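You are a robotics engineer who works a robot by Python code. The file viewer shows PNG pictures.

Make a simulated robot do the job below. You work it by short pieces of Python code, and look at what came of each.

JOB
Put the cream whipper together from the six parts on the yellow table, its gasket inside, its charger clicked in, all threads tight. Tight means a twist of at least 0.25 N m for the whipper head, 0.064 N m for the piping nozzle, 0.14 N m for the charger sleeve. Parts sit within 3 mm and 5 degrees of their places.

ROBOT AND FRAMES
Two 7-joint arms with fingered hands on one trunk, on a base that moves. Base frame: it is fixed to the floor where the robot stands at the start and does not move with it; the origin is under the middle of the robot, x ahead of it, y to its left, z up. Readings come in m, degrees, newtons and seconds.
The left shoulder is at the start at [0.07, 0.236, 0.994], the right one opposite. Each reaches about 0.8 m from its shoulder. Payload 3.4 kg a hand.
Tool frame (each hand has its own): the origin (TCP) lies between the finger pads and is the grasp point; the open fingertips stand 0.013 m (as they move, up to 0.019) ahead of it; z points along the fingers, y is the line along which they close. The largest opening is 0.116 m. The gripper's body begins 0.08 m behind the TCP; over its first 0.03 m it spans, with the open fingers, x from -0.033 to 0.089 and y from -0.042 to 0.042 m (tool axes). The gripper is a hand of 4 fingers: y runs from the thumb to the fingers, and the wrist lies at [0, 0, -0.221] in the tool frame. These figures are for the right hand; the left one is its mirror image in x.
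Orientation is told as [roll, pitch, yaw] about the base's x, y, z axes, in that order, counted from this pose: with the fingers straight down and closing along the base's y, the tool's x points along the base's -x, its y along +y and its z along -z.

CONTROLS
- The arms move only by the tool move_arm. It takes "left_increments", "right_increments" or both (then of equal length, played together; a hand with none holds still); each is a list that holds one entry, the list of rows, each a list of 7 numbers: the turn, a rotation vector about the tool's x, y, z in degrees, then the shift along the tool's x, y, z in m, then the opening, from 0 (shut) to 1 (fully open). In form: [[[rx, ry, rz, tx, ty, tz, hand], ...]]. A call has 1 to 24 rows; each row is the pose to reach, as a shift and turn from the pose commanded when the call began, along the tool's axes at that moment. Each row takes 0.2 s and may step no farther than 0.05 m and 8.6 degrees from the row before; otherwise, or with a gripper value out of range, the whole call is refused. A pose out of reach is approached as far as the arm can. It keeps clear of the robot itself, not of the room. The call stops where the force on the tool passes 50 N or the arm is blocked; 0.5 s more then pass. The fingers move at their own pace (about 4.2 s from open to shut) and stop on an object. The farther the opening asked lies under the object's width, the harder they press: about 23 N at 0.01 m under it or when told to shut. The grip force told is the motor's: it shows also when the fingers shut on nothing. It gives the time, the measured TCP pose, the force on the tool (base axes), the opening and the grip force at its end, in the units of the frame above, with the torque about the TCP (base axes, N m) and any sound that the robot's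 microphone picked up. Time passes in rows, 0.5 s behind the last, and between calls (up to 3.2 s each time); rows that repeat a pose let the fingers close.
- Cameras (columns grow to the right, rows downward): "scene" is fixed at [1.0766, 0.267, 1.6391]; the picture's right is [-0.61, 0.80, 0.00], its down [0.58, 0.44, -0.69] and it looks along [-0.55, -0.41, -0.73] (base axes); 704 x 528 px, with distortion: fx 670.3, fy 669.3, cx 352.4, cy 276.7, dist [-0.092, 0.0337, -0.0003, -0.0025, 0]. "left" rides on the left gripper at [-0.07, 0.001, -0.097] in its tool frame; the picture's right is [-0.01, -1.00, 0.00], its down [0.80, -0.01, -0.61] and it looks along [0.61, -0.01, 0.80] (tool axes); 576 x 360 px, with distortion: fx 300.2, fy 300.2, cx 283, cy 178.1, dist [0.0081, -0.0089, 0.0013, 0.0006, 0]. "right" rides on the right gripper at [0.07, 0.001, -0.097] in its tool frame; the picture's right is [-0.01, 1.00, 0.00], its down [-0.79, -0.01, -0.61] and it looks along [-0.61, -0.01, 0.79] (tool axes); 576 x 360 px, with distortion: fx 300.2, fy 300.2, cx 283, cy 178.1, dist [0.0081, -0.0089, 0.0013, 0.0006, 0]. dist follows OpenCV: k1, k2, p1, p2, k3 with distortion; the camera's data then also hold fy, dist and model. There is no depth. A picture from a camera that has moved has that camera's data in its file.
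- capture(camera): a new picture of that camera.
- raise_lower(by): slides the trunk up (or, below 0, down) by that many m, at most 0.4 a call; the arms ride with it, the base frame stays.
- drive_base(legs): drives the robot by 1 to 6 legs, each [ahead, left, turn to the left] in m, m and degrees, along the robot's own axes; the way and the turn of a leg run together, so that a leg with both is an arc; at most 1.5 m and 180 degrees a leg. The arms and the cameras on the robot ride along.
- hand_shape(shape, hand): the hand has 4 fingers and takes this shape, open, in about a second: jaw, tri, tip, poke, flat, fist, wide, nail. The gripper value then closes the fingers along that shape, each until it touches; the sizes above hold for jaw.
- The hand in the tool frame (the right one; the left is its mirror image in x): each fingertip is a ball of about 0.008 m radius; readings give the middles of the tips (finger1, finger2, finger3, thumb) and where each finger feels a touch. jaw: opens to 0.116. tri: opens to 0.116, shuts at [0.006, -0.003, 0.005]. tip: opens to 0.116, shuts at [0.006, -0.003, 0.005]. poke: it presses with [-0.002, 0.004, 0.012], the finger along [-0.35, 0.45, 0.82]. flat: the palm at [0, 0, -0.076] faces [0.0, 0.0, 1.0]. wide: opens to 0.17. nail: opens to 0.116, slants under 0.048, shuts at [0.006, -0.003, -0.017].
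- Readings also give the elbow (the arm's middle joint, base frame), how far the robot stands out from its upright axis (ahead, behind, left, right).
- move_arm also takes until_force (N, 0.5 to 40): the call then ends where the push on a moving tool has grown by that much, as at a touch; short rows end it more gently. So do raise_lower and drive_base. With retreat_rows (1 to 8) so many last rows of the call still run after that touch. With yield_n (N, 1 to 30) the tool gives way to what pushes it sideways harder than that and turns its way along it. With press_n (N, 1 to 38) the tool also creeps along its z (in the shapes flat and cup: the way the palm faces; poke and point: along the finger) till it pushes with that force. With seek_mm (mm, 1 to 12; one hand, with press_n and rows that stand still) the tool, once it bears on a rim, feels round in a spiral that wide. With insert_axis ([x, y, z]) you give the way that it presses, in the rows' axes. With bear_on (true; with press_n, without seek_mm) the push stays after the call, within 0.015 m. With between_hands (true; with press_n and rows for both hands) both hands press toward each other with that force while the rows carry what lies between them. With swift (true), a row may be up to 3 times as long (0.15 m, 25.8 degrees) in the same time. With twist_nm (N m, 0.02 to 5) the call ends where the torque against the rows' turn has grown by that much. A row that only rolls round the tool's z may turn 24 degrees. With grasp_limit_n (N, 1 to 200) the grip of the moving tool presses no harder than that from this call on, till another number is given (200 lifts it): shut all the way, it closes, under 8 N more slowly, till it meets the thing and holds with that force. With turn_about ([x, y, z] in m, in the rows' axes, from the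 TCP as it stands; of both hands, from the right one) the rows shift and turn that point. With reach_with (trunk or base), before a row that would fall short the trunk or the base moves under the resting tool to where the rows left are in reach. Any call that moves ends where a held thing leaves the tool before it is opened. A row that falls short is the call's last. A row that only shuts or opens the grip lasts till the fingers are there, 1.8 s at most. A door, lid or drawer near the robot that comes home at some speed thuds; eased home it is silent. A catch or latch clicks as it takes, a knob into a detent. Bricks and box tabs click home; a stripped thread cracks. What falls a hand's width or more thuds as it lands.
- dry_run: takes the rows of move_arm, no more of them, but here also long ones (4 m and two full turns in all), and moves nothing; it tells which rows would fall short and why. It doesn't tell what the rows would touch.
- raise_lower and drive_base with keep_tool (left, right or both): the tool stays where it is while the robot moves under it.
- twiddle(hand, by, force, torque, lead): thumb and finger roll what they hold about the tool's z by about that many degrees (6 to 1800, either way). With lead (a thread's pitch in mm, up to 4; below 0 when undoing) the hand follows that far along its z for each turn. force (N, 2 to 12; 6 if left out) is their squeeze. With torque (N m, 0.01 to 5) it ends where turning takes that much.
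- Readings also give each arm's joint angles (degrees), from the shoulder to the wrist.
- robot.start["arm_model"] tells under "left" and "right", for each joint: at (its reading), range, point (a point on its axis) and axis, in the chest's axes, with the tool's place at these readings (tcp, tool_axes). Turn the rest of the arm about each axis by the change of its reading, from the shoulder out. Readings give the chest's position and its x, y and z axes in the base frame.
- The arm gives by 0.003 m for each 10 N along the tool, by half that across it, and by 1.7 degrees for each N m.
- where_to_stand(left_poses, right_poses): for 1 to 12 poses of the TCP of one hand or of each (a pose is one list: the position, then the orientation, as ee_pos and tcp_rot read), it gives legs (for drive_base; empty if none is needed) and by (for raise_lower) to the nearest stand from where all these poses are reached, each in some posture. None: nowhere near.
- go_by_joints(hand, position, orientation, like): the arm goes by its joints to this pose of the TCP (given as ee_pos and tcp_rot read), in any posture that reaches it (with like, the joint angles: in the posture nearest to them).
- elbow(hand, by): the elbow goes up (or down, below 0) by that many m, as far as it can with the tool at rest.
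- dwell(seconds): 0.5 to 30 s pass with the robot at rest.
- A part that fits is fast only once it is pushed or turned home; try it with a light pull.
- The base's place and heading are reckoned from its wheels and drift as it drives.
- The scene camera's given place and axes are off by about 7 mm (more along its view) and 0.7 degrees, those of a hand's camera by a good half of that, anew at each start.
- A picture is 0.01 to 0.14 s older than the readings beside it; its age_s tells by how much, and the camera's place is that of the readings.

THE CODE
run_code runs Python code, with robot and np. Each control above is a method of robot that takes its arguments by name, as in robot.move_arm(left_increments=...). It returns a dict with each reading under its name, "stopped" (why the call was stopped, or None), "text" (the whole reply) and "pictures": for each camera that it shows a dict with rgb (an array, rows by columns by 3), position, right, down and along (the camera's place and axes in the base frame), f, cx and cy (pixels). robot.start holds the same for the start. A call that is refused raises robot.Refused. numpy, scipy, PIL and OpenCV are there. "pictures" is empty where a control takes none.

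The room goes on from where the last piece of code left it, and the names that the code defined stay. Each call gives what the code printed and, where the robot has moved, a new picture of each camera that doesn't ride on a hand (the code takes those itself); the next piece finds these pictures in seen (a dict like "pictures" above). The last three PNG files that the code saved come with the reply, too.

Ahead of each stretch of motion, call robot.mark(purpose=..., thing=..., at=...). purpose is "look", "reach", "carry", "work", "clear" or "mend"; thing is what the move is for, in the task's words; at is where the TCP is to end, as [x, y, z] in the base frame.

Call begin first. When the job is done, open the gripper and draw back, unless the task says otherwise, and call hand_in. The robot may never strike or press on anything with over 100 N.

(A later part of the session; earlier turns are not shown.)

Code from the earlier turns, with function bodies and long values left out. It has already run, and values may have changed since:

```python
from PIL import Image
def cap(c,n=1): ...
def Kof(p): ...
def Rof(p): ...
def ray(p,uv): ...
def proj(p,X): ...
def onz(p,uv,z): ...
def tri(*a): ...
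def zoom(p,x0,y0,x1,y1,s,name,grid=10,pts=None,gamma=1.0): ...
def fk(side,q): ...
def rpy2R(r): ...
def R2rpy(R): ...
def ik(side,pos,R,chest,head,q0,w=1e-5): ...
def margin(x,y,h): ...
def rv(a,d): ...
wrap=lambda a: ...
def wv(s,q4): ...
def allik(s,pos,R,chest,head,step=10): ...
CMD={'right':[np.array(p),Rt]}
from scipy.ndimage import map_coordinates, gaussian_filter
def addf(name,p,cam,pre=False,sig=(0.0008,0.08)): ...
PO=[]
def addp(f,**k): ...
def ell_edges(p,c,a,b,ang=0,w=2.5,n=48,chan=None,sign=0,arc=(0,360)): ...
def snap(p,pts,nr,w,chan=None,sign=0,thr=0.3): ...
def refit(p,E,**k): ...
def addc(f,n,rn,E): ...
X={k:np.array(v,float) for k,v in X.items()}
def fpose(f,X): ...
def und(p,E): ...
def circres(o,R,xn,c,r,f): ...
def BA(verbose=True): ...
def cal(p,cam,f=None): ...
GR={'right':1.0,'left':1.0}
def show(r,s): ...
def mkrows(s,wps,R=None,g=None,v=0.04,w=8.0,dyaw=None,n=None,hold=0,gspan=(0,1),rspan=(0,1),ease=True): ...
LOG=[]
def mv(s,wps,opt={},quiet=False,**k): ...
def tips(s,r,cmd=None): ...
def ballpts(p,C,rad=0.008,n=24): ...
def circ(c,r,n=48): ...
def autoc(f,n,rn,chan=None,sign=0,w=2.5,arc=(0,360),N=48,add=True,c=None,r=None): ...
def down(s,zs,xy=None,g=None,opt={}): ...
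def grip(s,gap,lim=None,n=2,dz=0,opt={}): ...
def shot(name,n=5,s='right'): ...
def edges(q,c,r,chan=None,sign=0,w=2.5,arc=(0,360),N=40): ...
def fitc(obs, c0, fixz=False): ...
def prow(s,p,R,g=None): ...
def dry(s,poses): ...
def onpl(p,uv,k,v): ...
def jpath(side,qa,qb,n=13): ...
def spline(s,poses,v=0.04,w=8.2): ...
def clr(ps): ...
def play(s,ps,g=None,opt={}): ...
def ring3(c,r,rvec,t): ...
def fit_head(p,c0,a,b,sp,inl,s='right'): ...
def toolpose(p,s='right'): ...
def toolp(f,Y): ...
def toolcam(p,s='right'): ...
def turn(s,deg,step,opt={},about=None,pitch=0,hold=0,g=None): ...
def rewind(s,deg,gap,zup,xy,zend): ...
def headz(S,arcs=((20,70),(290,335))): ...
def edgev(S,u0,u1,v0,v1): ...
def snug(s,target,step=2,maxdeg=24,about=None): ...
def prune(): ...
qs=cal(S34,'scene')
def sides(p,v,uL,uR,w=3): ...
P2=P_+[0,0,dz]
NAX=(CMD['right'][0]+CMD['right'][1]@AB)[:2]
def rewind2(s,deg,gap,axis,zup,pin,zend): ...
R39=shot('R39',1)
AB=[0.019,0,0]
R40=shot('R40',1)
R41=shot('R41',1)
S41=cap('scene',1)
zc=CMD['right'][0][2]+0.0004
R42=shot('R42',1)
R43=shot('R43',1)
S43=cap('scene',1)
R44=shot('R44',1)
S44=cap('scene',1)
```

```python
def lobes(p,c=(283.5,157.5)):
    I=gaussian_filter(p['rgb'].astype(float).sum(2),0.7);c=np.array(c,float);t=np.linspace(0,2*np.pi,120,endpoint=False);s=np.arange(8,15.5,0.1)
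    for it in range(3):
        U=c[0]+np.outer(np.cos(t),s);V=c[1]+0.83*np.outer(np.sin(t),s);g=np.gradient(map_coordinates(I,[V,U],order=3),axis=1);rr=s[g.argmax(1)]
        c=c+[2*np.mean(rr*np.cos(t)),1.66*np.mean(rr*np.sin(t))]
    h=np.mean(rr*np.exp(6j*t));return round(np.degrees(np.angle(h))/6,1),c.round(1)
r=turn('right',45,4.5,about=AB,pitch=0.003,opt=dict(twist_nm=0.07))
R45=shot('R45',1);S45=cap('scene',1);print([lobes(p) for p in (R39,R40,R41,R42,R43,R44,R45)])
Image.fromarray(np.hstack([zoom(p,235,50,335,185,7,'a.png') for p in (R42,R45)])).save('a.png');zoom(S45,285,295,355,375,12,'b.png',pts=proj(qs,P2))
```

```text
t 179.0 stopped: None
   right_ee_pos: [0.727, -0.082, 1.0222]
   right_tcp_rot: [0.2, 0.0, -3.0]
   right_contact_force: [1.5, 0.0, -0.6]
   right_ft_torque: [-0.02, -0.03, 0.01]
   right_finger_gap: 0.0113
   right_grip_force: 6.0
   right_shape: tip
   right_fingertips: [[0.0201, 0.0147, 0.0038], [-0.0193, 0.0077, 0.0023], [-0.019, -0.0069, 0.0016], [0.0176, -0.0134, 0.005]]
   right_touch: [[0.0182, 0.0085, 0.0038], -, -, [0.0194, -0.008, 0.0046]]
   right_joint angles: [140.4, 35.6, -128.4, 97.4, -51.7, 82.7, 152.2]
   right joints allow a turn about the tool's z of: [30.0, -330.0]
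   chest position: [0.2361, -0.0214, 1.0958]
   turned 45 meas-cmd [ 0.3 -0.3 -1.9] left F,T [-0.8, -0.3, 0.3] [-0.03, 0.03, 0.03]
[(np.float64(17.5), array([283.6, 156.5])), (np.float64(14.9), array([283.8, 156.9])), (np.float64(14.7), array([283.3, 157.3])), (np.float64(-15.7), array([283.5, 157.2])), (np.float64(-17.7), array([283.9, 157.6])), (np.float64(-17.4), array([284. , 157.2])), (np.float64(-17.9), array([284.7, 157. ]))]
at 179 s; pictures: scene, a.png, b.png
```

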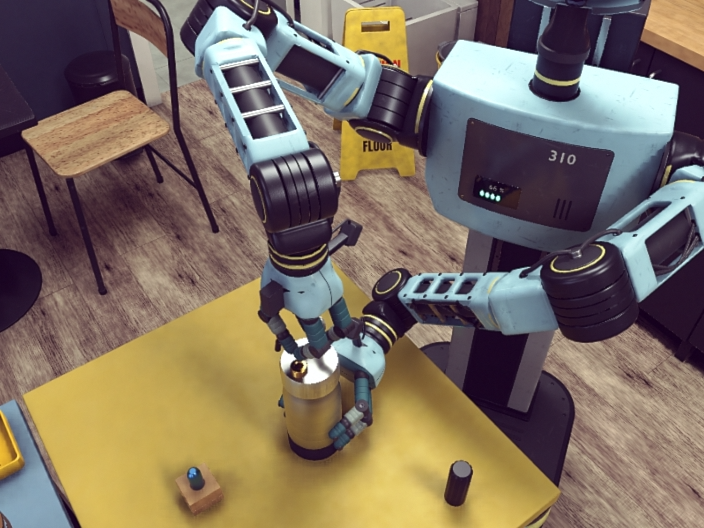

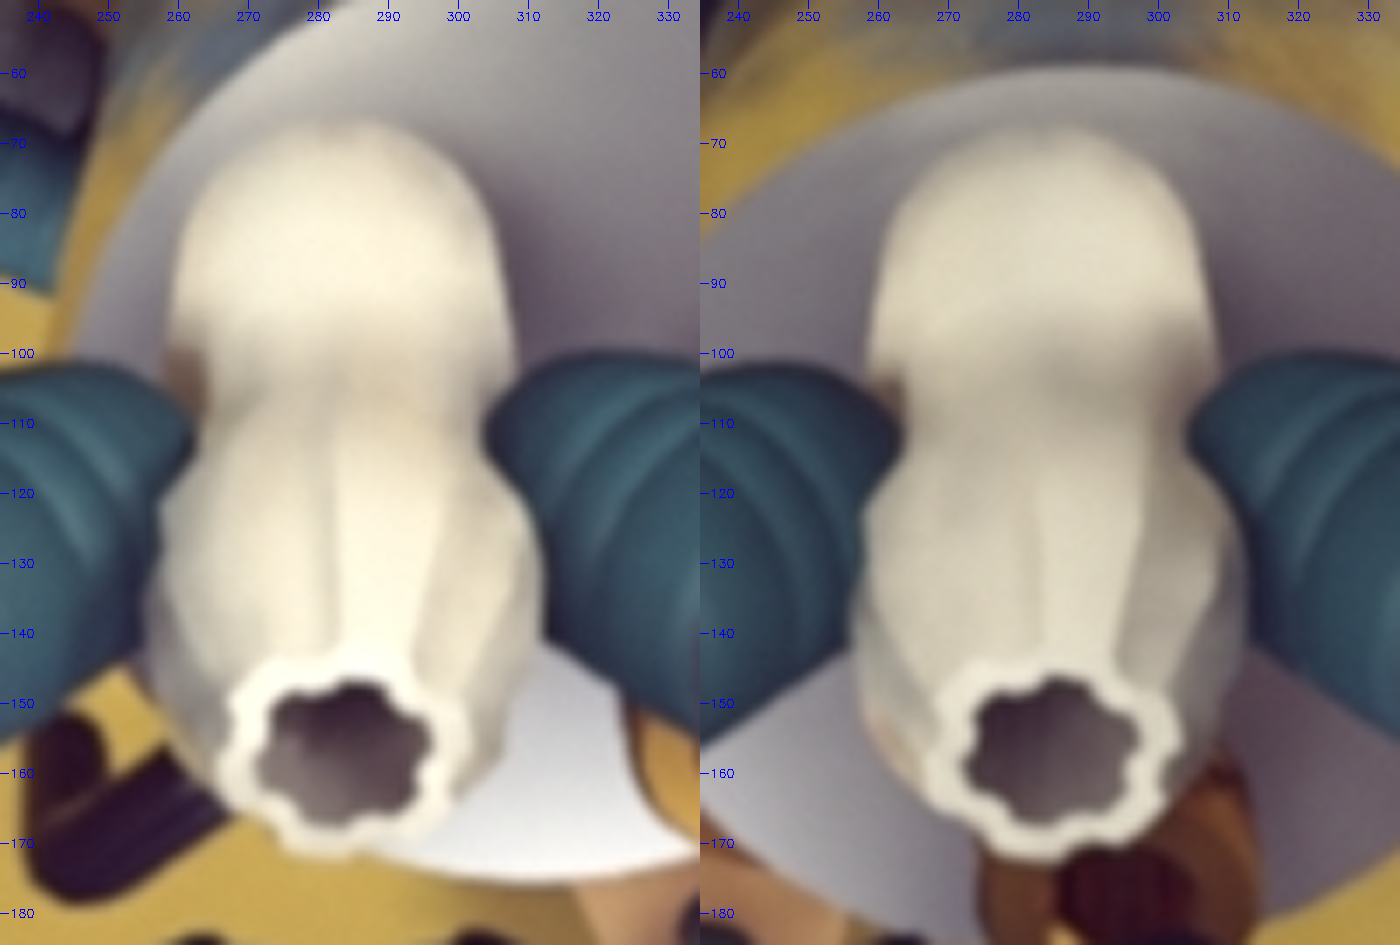

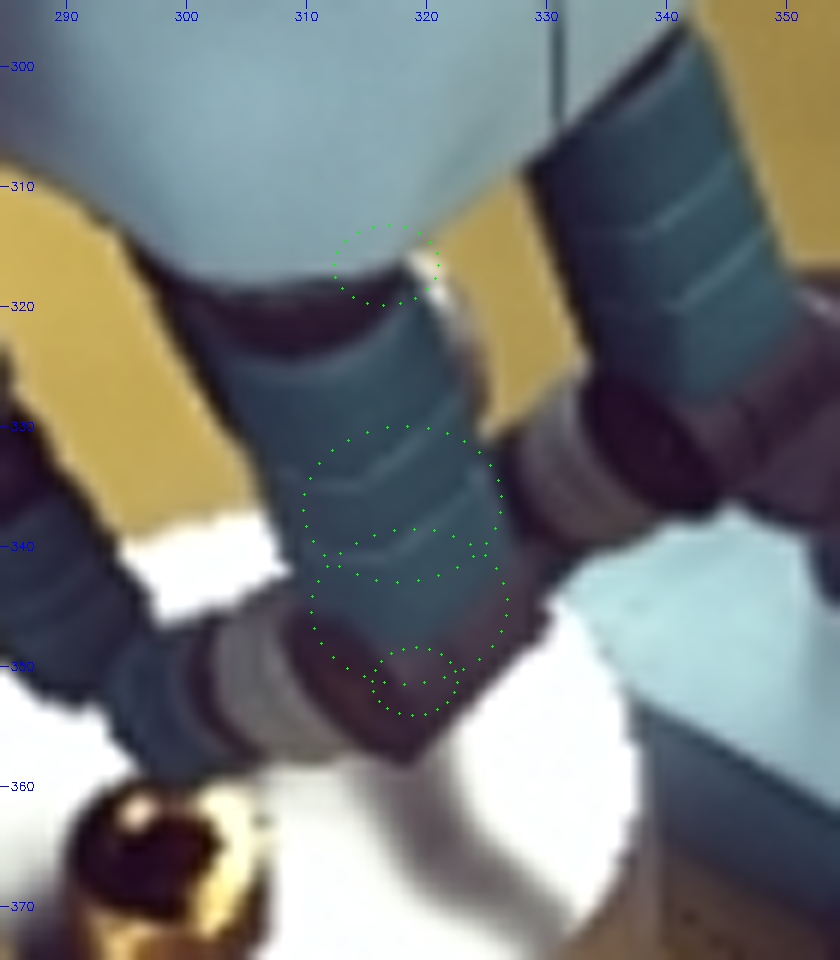

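```python
for p in (R39,R41,R42,R44,R45):
    qq=toolcam(p);t,Rt=toolpose(p);c=Rt.T@(X['hd2']-t)
    E=edges(qq,c,X['rh'][0],[0,-1,1.],-1,w=4,N=120);
    for it in range(2):
        c,e=fitc([(qq,E,X['rh'][0],0)],c);res=circres(qq['position'],Rof(qq),und(qq,E),c,X['rh'][0],300);E=E[abs(res)<0.8]
    sp_t=c+Rt.T@(X['sp2']-X['hd2']);tip=onpl(qq,lobes(p)[1],0,sp_t[0])
    print(len(E),(c*1000).round(1),(sp_t*1000).round(1),'nozzle top above head',round((c[2]-tip[2])*1000,1))
print((X['noz'][2]-X['head'][2])*1000+30)
```

```text
69 [ 4.8 15.3 34.3] [19.3 -0.3 21.5] nozzle top above head 56.8
73 [-1.3  5.4 32.1] [19.3 -0.4 19.4] nozzle top above head 55.1
68 [ 4.8 15.2 32.4] [19.3 -0.4 19.6] nozzle top above head 55.4
68 [  2.2 -12.3  31.6] [19.2  0.5 18.8] nozzle top above head 54.4
62 [-1.9  2.9 31.3] [19.3 -0.1 18.5] nozzle top above head 54.1
53.47945926363737
at 179 s; pictures: none, as the robot has not moved
```

```python
zc=CMD['right'][0][2]
robot.mark(purpose="reach",thing="piping nozzle",at=[0.689,-0.082,1.023])
r=rewind2('right',-195,0.03,NAX+[0.0003,0.0002],zc,AB,zc)
r=grip('right',0.007,lim=6,n=2)
R46=shot('R46',1)
robot.mark(purpose="work",thing="piping nozzle",at=[0.708,-0.062,1.022])
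r=turn('right',100,4.2,about=AB,pitch=0.002,opt=dict(twist_nm=0.07))
R47=shot('R47',1);S47=cap('scene',1);print([lobes(p) for p in (R46,R47)])
Image.fromarray(np.hstack([zoom(p,235,50,335,185,7,'a.png') for p in (R46,R47)])).save('a.png');zoom(S47,285,295,355,375,12,'b.png',pts=proj(qs,P2))
```

```text
t 183.3 stopped: None
   right_ee_pos: [0.6907, -0.0855, 1.0236]
   right_tcp_rot: [0.1, 0.0, -167.9]
   right_contact_force: [-1.0, -0.3, 0.4]
   right_ft_torque: [0.02, -0.02, -0.03]
   right_finger_gap: 0.0303
   right_grip_force: 0.0
   right_shape: tip
   right_fingertips: [[0.0188, 0.0223, 0.0049], [-0.0194, 0.0232, 0.0048], [-0.0187, -0.0227, 0.0038], [0.0182, -0.0229, 0.0048]]
   right_joint angles: [123.7, 46.2, -102.7, 106.5, -64.9, 95.2, -29.5]
   right joints allow a turn about the tool's z of: [220.0, -140.0]
   chest position: [0.2358, -0.0213, 1.0949]
t 184.7 stopped: None
   right_ee_pos: [0.6905, -0.0854, 1.0235]
   right_tcp_rot: [0.1, -0.1, -168.0]
   right_contact_force: [-0.8, 0.3, 0.3]
   right_mean force: [-0.31, 0.73, 0.28]
   right_ft_torque: [0.03, 0.01, 0.02]
   right_finger_gap: 0.0124
   right_grip_force: 6.2
   right_shape: tip
   right_fingertips: [[0.0189, 0.0152, 0.0038], [-0.0187, 0.0056, 0.0014], [-0.0189, -0.0082, 0.0021], [0.0171, -0.0142, 0.0046]]
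   right_touch: [[0.0205, 0.009, 0.0043], -, -, [0.0188, -0.008, 0.0039]]
   right_joint angles: [123.7, 46.2, -102.7, 106.5, -64.8, 95.3, -29.5]
   right joints allow a turn about the tool's z of: [220.0, -140.0]
   chest position: [0.2358, -0.0211, 1.0949]
t 190.0 stopped: None
   right_ee_pos: [0.7078, -0.062, 1.0219]
   right_tcp_rot: [0.2, 0.3, 92.2]
   right_contact_force: [0.6, 0.2, -0.6]
   right_ft_torque: [0.0, -0.01, 0.09]
   right_finger_gap: 0.011
   right_grip_force: 6.2
   right_shape: tip
   right_fingertips: [[0.0189, 0.0152, 0.0038], [-0.0187, 0.0056, 0.0014], [-0.0193, -0.0066, 0.0014], [0.0171, -0.0142, 0.0046]]
   right_touch: [[0.0185, 0.0089, 0.0032], -, -, [0.0181, -0.0082, 0.0038]]
   right_joint angles: [131.8, 37.7, -115.2, 99.6, -58.1, 88.2, 65.6]
   right joints allow a turn about the tool's z of: [120.0, -240.0]
   chest position: [0.2359, -0.0211, 1.0949]
   turned 100 meas-cmd [ 0.4 -0.5 -1.6] left F,T [-0.1, -1.1, 0.4] [-0.01, 0.08, -0.06]
[(np.float64(-3.3), array([283.8, 157.4])), (np.float64(-17.2), array([284.5, 157.4]))]
at 190 s; pictures: scene, a.png, b.png
```

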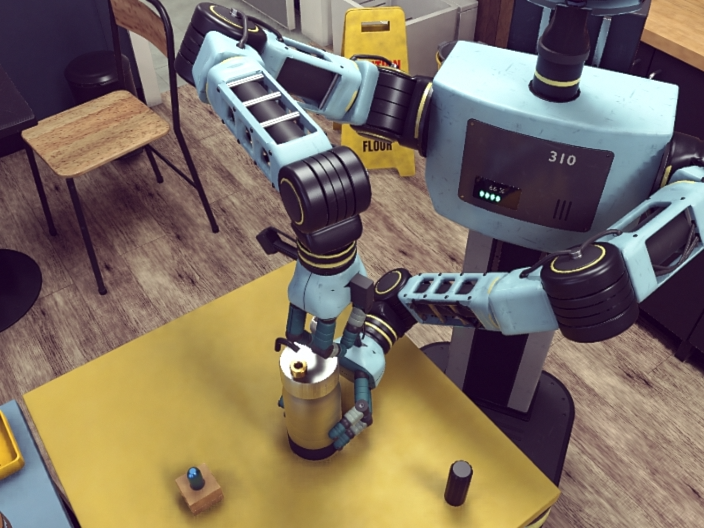

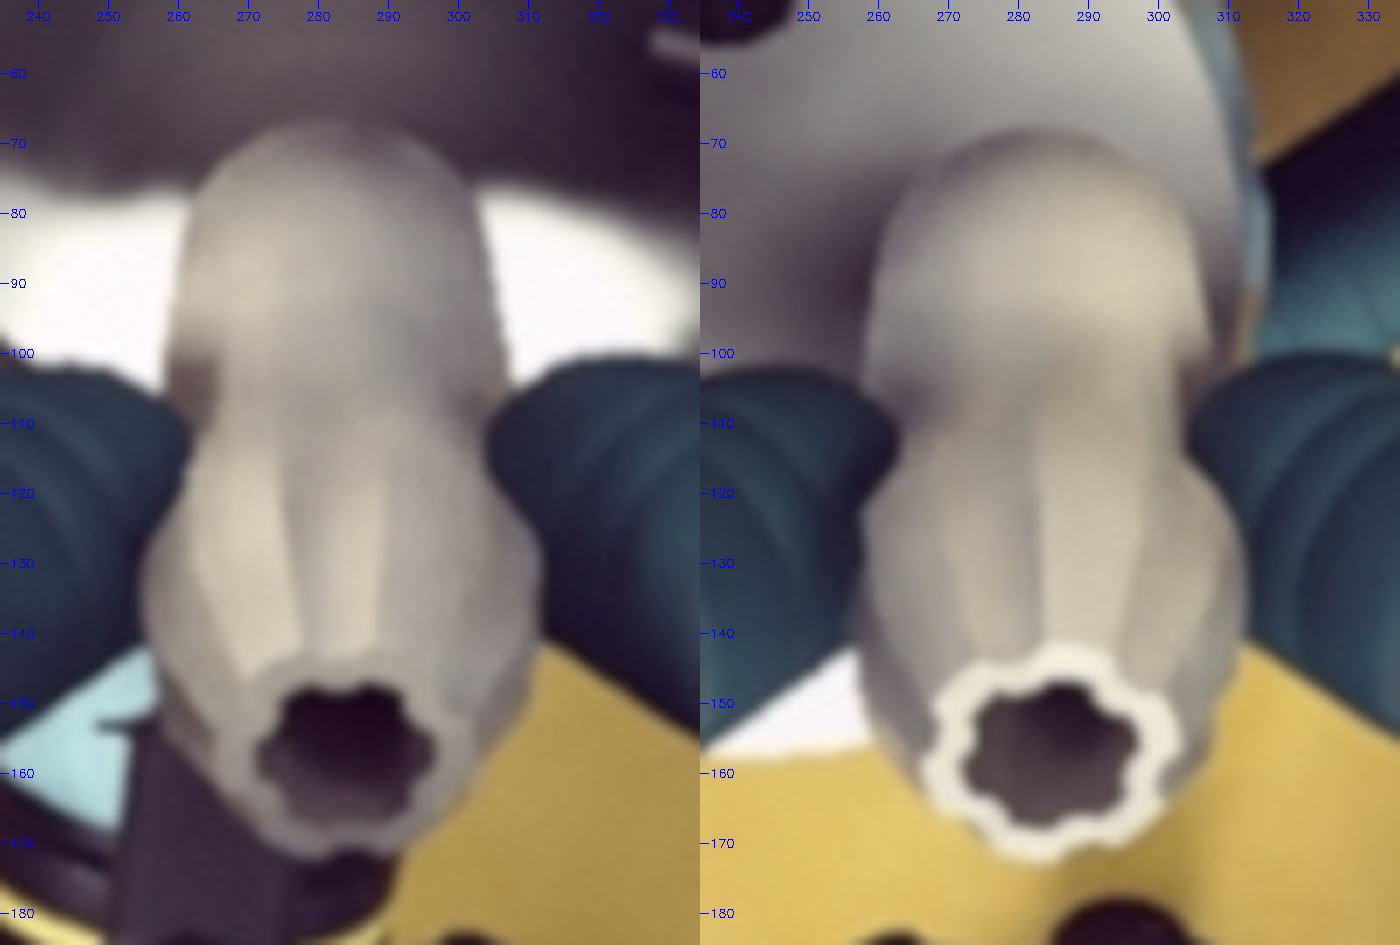

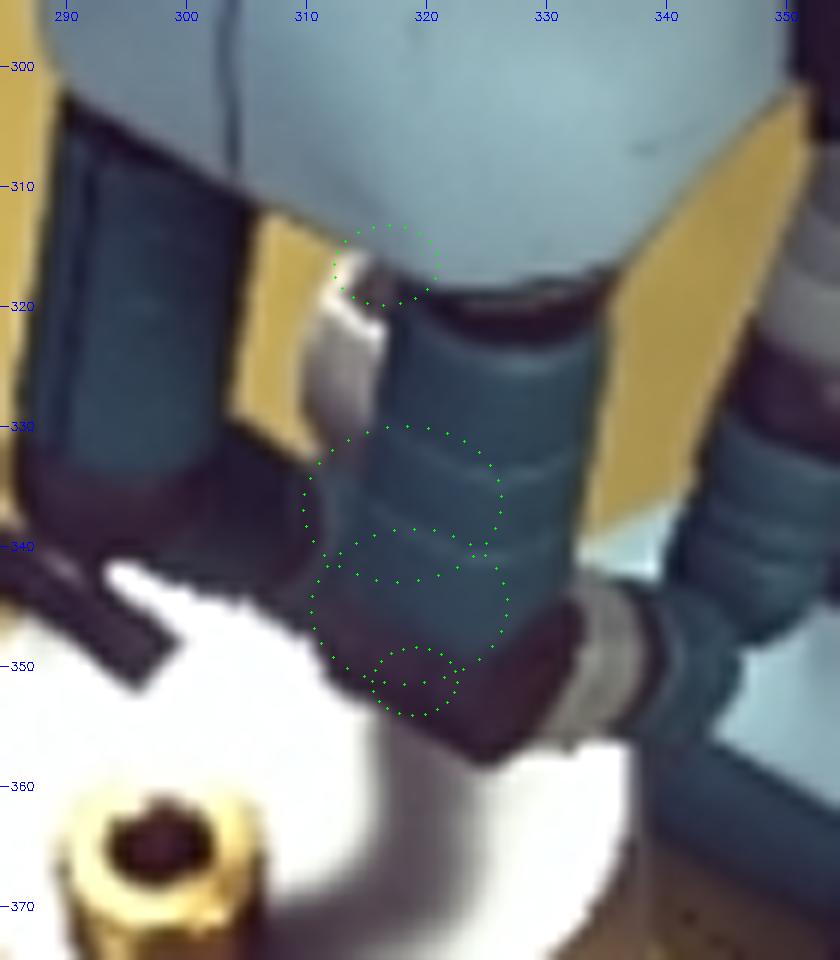

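```python
r=grip('right',0.0,lim=10,n=1);print(lobes(cap('right')))
for i in range(4):
    r=snug('right',0.2,step=4,maxdeg=4,about=AB);print(r['right_grip_force'],r['right_ft_torque'],lobes(cap('right')))
    if r['right_ft_torque'][2]>0.14: break
R48=shot('R48',1);zoom(R48,190,40,380,220,5,'a.png',gamma=0.8)
```

```text
t 190.8 stopped: None
   right_ee_pos: [0.7077, -0.0619, 1.0218]
   right_tcp_rot: [0.3, 0.3, 92.2]
   right_contact_force: [-0.5, 0.9, 0.1]
   right_mean force: [0.61, 0.71, 0.0]
   right_ft_torque: [0.01, -0.02, 0.09]
   right_finger_gap: 0.0108
   right_grip_force: 9.4
   right_shape: tip
   right_fingertips: [[0.0187, 0.0146, 0.0044], [-0.0186, 0.0052, 0.0021], [-0.0189, -0.0056, 0.002], [0.0177, -0.0133, 0.0051]]
   right_touch: [[0.0176, 0.0094, 0.0044], -, -, [0.0192, -0.0076, 0.004]]
   right_joint angles: [131.8, 37.8, -115.2, 99.6, -58.1, 88.2, 65.6]
   right joints allow a turn about the tool's z of: [120.0, -240.0]
   chest position: [0.2359, -0.0211, 1.0949]
(np.float64(-16.4), array([284.2, 157.3]))
4 yaw 88.4 Tz 0.146 left -0.06 F [-0.3, 0.5, 1.0] [0.4, -1.3, -0.8] None []
10.1 [0.01, 0.02, 0.14] (np.float64(-16.9), array([284.3, 157.7]))
4 yaw 84.5 Tz 0.108 left -0.03 F [0.2, 1.1, -0.2] [-0.2, -0.6, 0.4] None []
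9.5 [0.02, -0.03, 0.11] (np.float64(-17.6), array([284.2, 157.3]))
4 yaw 80.5 Tz 0.107 left -0.04 F [0.4, 1.4, 0.5] [0.2, -1.5, -0.7] None []
9.9 [0.04, -0.01, 0.11] (np.float64(-18.9), array([284. , 157.7]))
4 yaw 76.5 Tz 0.119 left -0.1 F [0.8, 0.9, 0.4] [-0.2, -1.6, -0.3] None []
10.5 [0.01, -0.01, 0.13] (np.float64(-19.5), array([283.9, 157.4]))
at 194 s; pictures: scene, a.png
```

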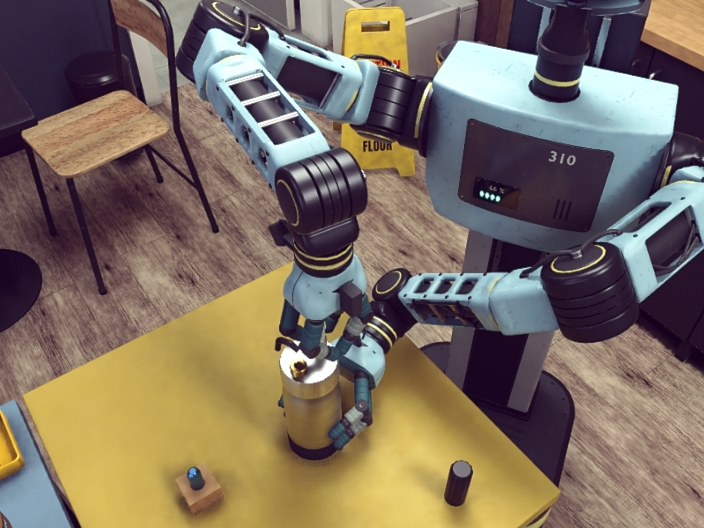

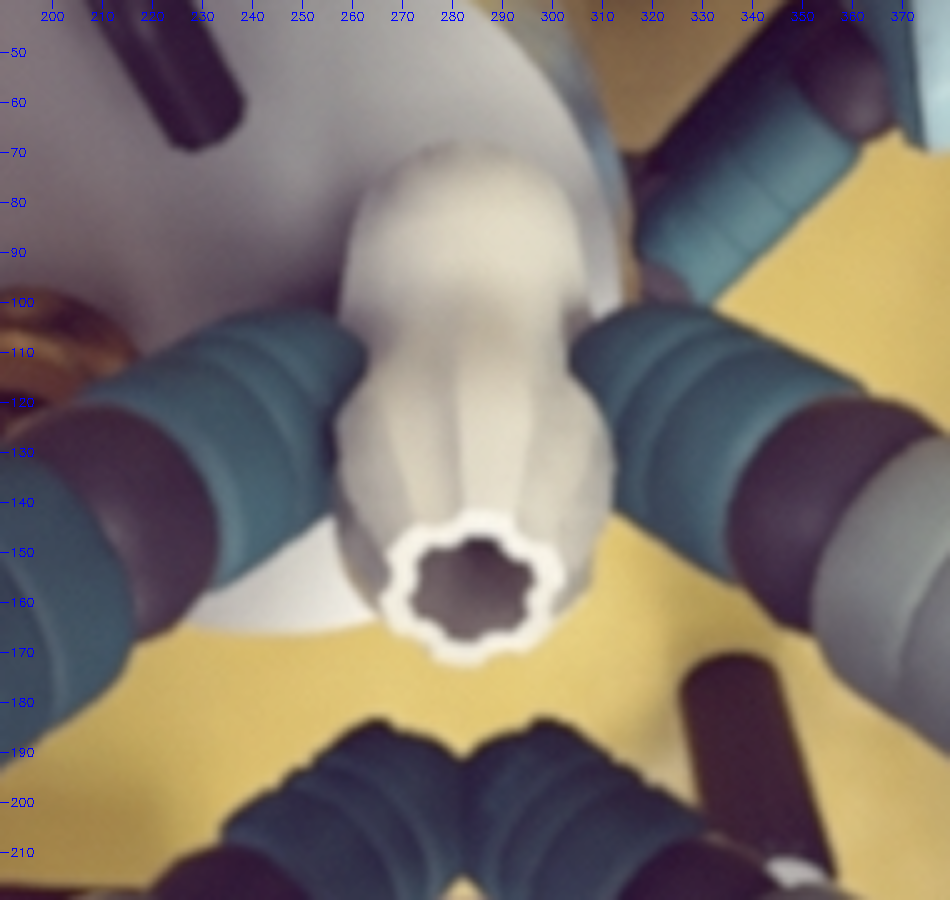

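```python
print(set(l for r_ in LOG for l in r_['text'].split('\n') if not l.startswith(('left','right','t:','trunk','robot','stands','chest'))))
x,y,z=CMD['right'][0]
robot.mark(purpose="clear",thing="piping nozzle",at=[x,y,z+0.05])
r=grip('right',0.034,n=1)
Rc_=rpy2R([0,0,125]);PIN=np.array([0.019,0,0.0042]);tgt=np.array([0.885,-0.148,0.905])-Rc_@PIN
robot.mark(purpose="reach",thing="charger",at=(tgt-[0,0,0.052]).tolist())
r=mv('right',[[x,y,z+0.048],[0.79,-0.10,1.075],[tgt[0]-0.006,tgt[1]+0.002,1.0],tgt],R=Rc_,v=0.026,rspan=(0.12,0.85))
R49=shot('R49');S49=cap('scene',6);zoom(R49,200,0,380,180,6,'a.png',gamma=0.7);zoom(S49,265,295,365,410,9,'b.png')
```

```text
{"stopped in row 13 (right hand): the force on the tool changed by as much as was asked; the commanded pose now lies on the row's line, as far along as the tool got", "stopped in row 19 (right hand): the force on the tool changed by as much as was asked; the commanded pose now lies on the row's line, as far along as the tool got", "stopped in row 17 (right hand): the force on the tool changed by as much as was asked; the commanded pose now lies on the row's line, as far along as the tool got", 'stopped in row 9 (right hand): the torque grew by the amount asked; the commanded pose is now the measured one', "stopped in row 18 (right hand): the force on the tool changed by as much as was asked; the commanded pose now lies on the row's line, as far along as the tool got"}
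t 195.4 stopped: None
   right_ee_pos: [0.7123, -0.0622, 1.0216]
   right_tcp_rot: [0.0, 0.1, 76.3]
   right_contact_force: [0.7, 0.0, -0.1]
   right_mean force: [0.46, 0.33, -0.37]
   right_ft_torque: [0.01, 0.02, 0.0]
   right_finger_gap: 0.0336
   right_grip_force: 0.2
   right_shape: tip
   right_fingertips: [[0.0189, 0.0251, 0.0039], [-0.0192, 0.0254, 0.0049], [-0.0183, -0.0242, 0.0048], [0.0185, -0.0256, 0.0051]]
   right_joint angles: [132.9, 37.1, -117.0, 98.8, -57.3, 87.3, 80.2]
   right joints allow a turn about the tool's z of: [100.0, -260.0]
   chest position: [0.2358, -0.0211, 1.0949]
t 199.9 stopped: None
   right_ee_pos: [0.8755, -0.132, 0.908]
   right_tcp_rot: [-0.1, -0.1, 125.1]
   right_contact_force: [-0.4, 0.3, -0.1]
   right_ft_torque: [-0.02, 0.01, 0.01]
   right_finger_gap: 0.0337
   right_grip_force: 0.1
   right_shape: tip
   right_fingertips: [[0.0189, 0.0251, 0.0039], [-0.0192, 0.0254, 0.0049], [-0.0194, -0.0242, 0.004], [0.0185, -0.0256, 0.0051]]
   right_joint angles: [108.1, 32.2, -117.2, 61.4, -68.3, 82.5, 2.9]
   right joints allow a turn about the tool's z of: [170.0, -170.0]
   chest position: [0.2359, -0.0195, 1.0961]
   rows 19 meas-cmd mm [ 1.4  0.4 -1.2]
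at 200 s; pictures: scene, a.png, b.png
```

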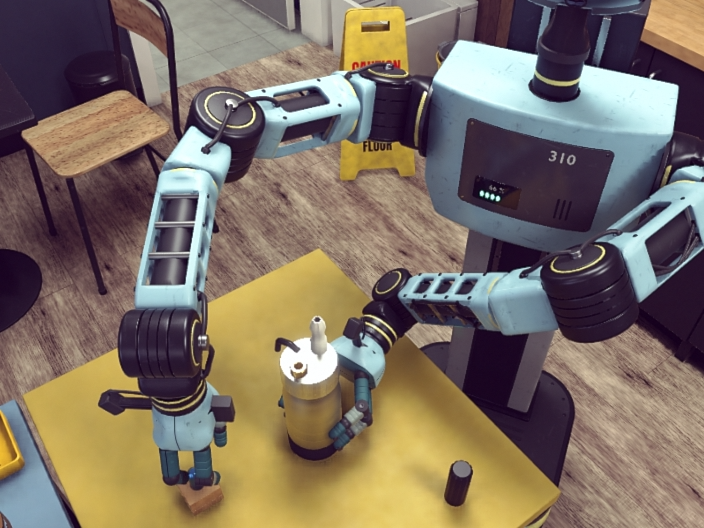

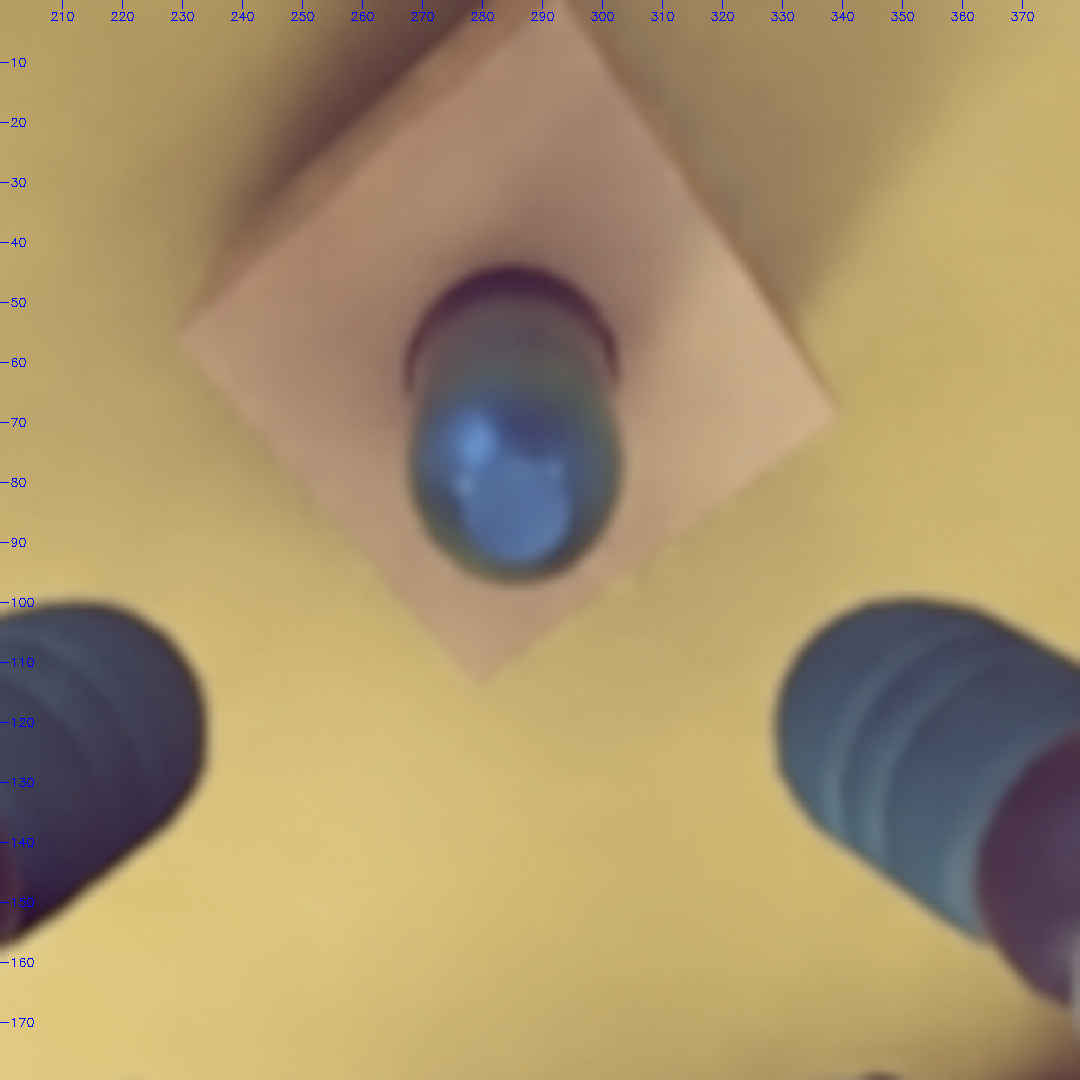

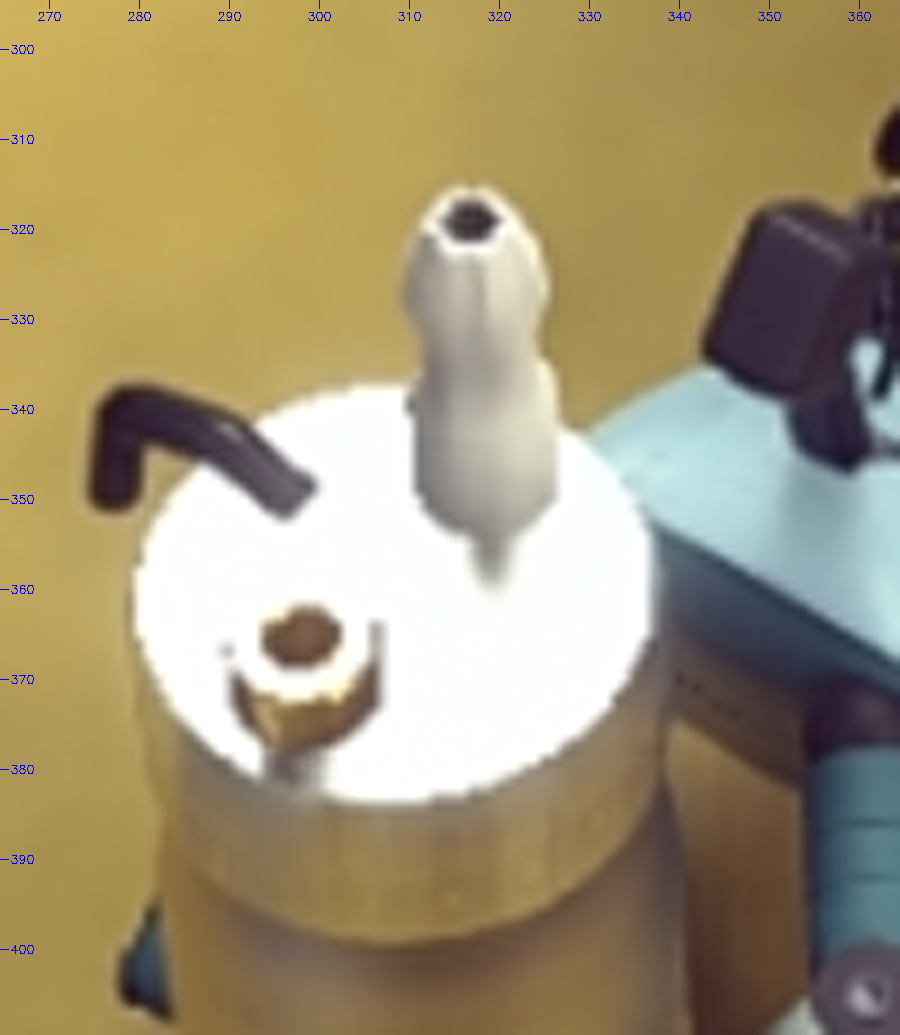

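```python
X['ct']=np.array([0.885,-0.148,0.868]);addp('R49',ct=(285.7,84.7),b1=(339.3,68.2),b3=(229.3,56.2),b2=(280,113.7));addp('R3',ct=(277,181.3));addp('S',ct=(192.3,470.4))
addf('S49',S49,'scene');addp('S49',in2=(298.0,365.3))
prune();BA(False);print(X['ct'],(X['b2']+X['b3'])/2,X['f_R49'],X['in2'])
t,Rt=toolpose(R49);rel=Rt.T@(X['ct']-toolp('R49',X));print('in tool',rel*1000)
want=np.array([0.0194,0.0,0.0042-0.017]);tgt=CMD['right'][0]+Rt@(rel-want);print(tgt-CMD['right'][0])
assert np.linalg.norm((tgt-CMD['right'][0])[:2])<0.004
r=mv('right',tgt,v=0.014,g=0.028/0.116)
R50=shot('R50');zoom(R50,200,40,380,200,6,'a.png',gamma=0.7,pts=proj(toolcam(R50),np.vstack([circ(want,0.0043,20),circ(want+[0,0,0.034],0.009,30)])))
```

```text
[ 0.8845 -0.1536  0.8671] [ 0.8878 -0.1379  0.8288] [-0.0033 -0.005  -0.0072 -0.0088  0.0049 -0.0108] [ 0.7508 -0.0765  1.0004]
in tool [21.0344  0.378  33.7143]
[ 0.0007 -0.0015 -0.0465]
t 201.6 stopped: None
   right_ee_pos: [0.8732, -0.134, 0.8602]
   right_tcp_rot: [0.0, -0.1, 125.1]
   right_contact_force: [0.0, 0.2, -0.2]
   right_ft_torque: [-0.01, 0.01, -0.02]
   right_finger_gap: 0.0272
   right_grip_force: 0.1
   right_shape: tip
   right_fingertips: [[0.0191, 0.0218, 0.0053], [-0.019, 0.0218, 0.0038], [-0.0194, -0.0213, 0.005], [0.0185, -0.0221, 0.0047]]
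   right_joint angles: [103.4, 32.4, -117.9, 61.9, -70.0, 77.5, 3.2]
   right joints allow a turn about the tool's z of: [170.0, -170.0]
   chest position: [0.236, -0.0195, 1.0961]
   rows 5 meas-cmd mm [-1.6 -0.1 -2.5]
at 202 s; pictures: scene, a.png
```

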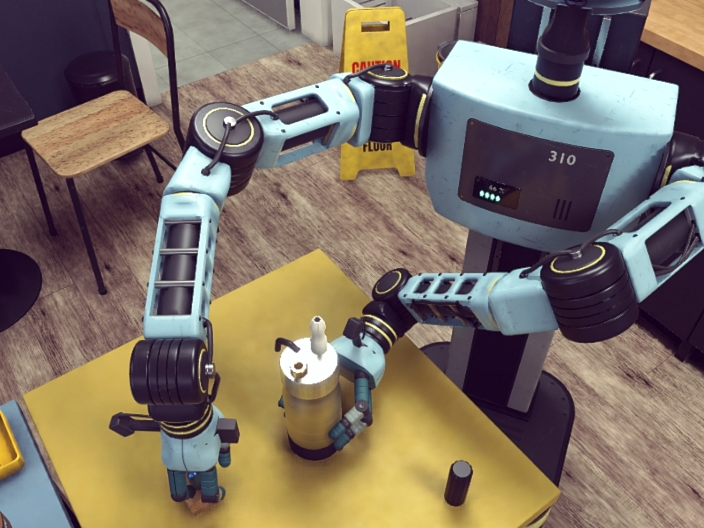

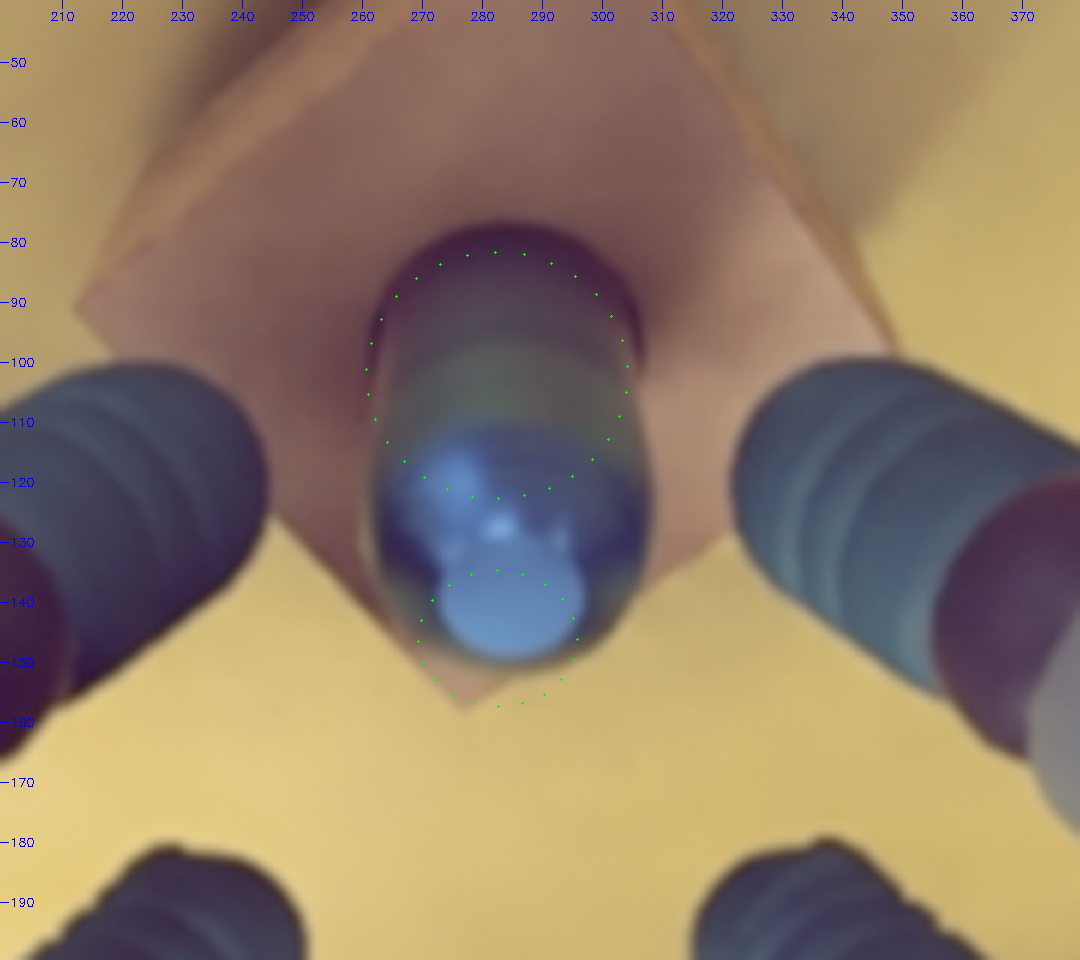

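```python
PO[:]=[(f,'b4' if (f,n)==('R49','b3') else n,uv) for f,n,uv in PO];X['b4']=np.array([0.912,-0.133,0.834]);addp('S',b4=(190,504.7))
addp('R50',ct=(284.7,139.2),b4=(211.7,91),b2=(277,158))
BA(False);print(X['ct'],(X['b2']+X['b3'])/2,(X['b1']+X['b4'])/2,X['f_R49'],X['f_R50'],X['in2'],X['m_right'])
t,Rt=toolpose(R50);rel=Rt.T@(X['ct']-toolp('R50',X));print('in tool',rel*1000)
```

```text
[ 0.8851 -0.1477  0.8686] [ 0.885  -0.1477  0.8339] [ 0.8852 -0.1478  0.8342] [-0.0001 -0.0009 -0.0005 -0.0006 -0.0001 -0.0001] [-0.0004 -0.0001  0.0001  0.0001  0.0002  0.0003] [ 0.75   -0.0771  1.0023] [-0.001   0.0015  0.0013  0.0017  0.0056 -0.0004]
in tool [17.4258  0.6701 -8.8148]
at 202 s; pictures: none, as the robot has not moved
```

```python
p0,R0_=CMD['right'];d=rel-want
rows=[[0,0,0,*(d*0.6),GR['right']],[0,0,0,*d,GR['right']],[0,0,0,*d,GR['right']],[0,0,0,*d,0.0],[0,0,0,*d,0.0]]
r=robot.move_arm(right_increments=[np.array(rows).tolist()],grasp_limit_n=12);LOG.append(r);GR['right']=0.0;CMD['right'][0]=p0+R0_@d;show(r,'right')
R51=shot('R51',2);PC=proj(toolcam(R51),np.vstack([circ(want,0.004,20),circ(want+[0,0,0.034],0.008,30)]));zoom(R51,200,40,380,200,6,'a.png',gamma=0.7,pts=PC)
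```

```text
t 204.2 stopped: None
   right_ee_pos: [0.8748, -0.1315, 0.8578]
   right_tcp_rot: [0.0, -0.1, 125.1]
   right_contact_force: [-0.5, -0.3, -0.1]
   right_mean force: [0.04, -0.14, 0.03]
   right_ft_torque: [-0.01, 0.02, -0.01]
   right_finger_gap: 0.0104
   right_grip_force: 12.2
   right_shape: tip
   right_fingertips: [[0.0195, 0.0146, 0.0032], [-0.0192, 0.0055, 0.0036], [-0.0185, -0.0054, 0.0035], [0.0198, -0.0128, 0.0042]]
   right_touch: [[0.0189, 0.01, 0.0037], -, -, [0.0175, -0.0075, 0.0042]]
   right_joint angles: [103.1, 32.5, -118.0, 62.3, -70.1, 77.1, 3.6]
   right joints allow a turn about the tool's z of: [170.0, -170.0]
   chest position: [0.2361, -0.0195, 1.0961]
at 204 s; pictures: scene, a.png
```

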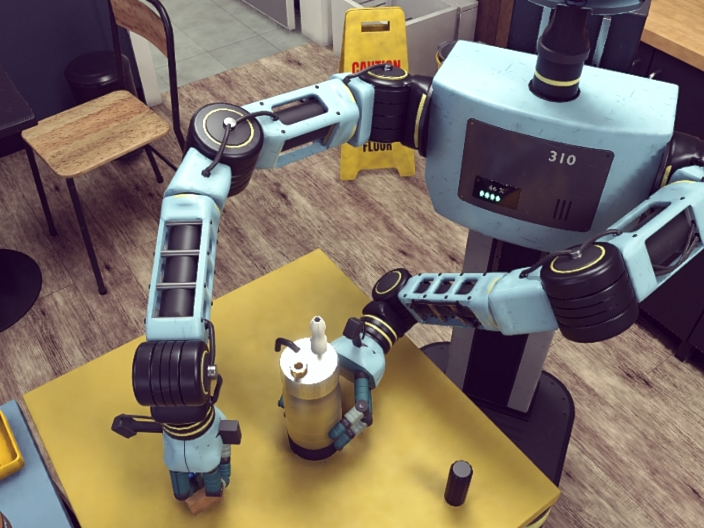

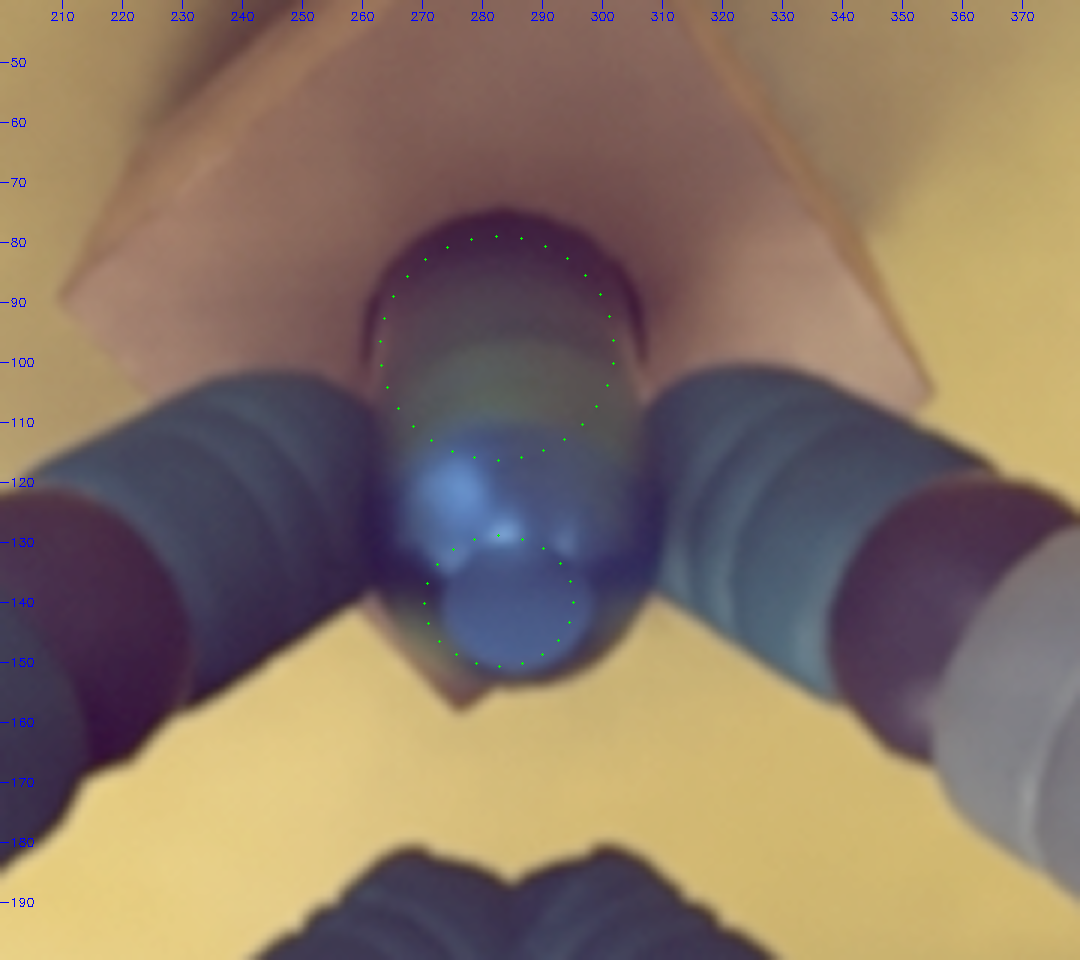

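```python
x,y,z=CMD['right'][0];CB=np.array([0.019,0.0005,0.053]);tgt=X['in2']+[0,0,0.012]-CMD['right'][1]@CB+[0,0,0.0012]
robot.mark(purpose="carry",thing="charger",at=(tgt-[0,0,0.02]).tolist())
r=mv('right',[[x,y,z+0.03],[x,y,z+0.06],[x-0.012,y+0.008,1.02],[0.79,-0.09,1.08],tgt],v=0.018)
R52=shot('R52',4);S52=cap('scene',6);zoom(R52,200,20,380,180,6,'a.png',gamma=0.7,pts=PC);zoom(S52,260,290,360,390,10,'b.png',gamma=0.8)
```

```text
t 209.3 stopped: None
   right_ee_pos: [0.7394, -0.0623, 1.0672]
   right_tcp_rot: [-0.1, -0.1, 125.1]
   right_contact_force: [0.0, -0.3, 0.3]
   right_ft_torque: [0.0, 0.0, -0.03]
   right_finger_gap: 0.0104
   right_grip_force: 12.0
   right_shape: tip
   right_fingertips: [[0.0195, 0.0146, 0.0032], [-0.0192, 0.0055, 0.0036], [-0.0185, -0.0054, 0.0035], [0.0198, -0.0128, 0.0042]]
   right_touch: [[0.0187, 0.0095, 0.0036], -, -, [0.0172, -0.0076, 0.0038]]
   right_joint angles: [128.9, 34.4, -108.6, 86.5, -59.1, 96.7, 27.4]
   right joints allow a turn about the tool's z of: [160.0, -200.0]
   chest position: [0.2367, -0.0193, 1.0949]
   rows 23 meas-cmd mm [-0.1 -1.1 -1.3]
at 209 s; pictures: scene, a.png, b.png
```

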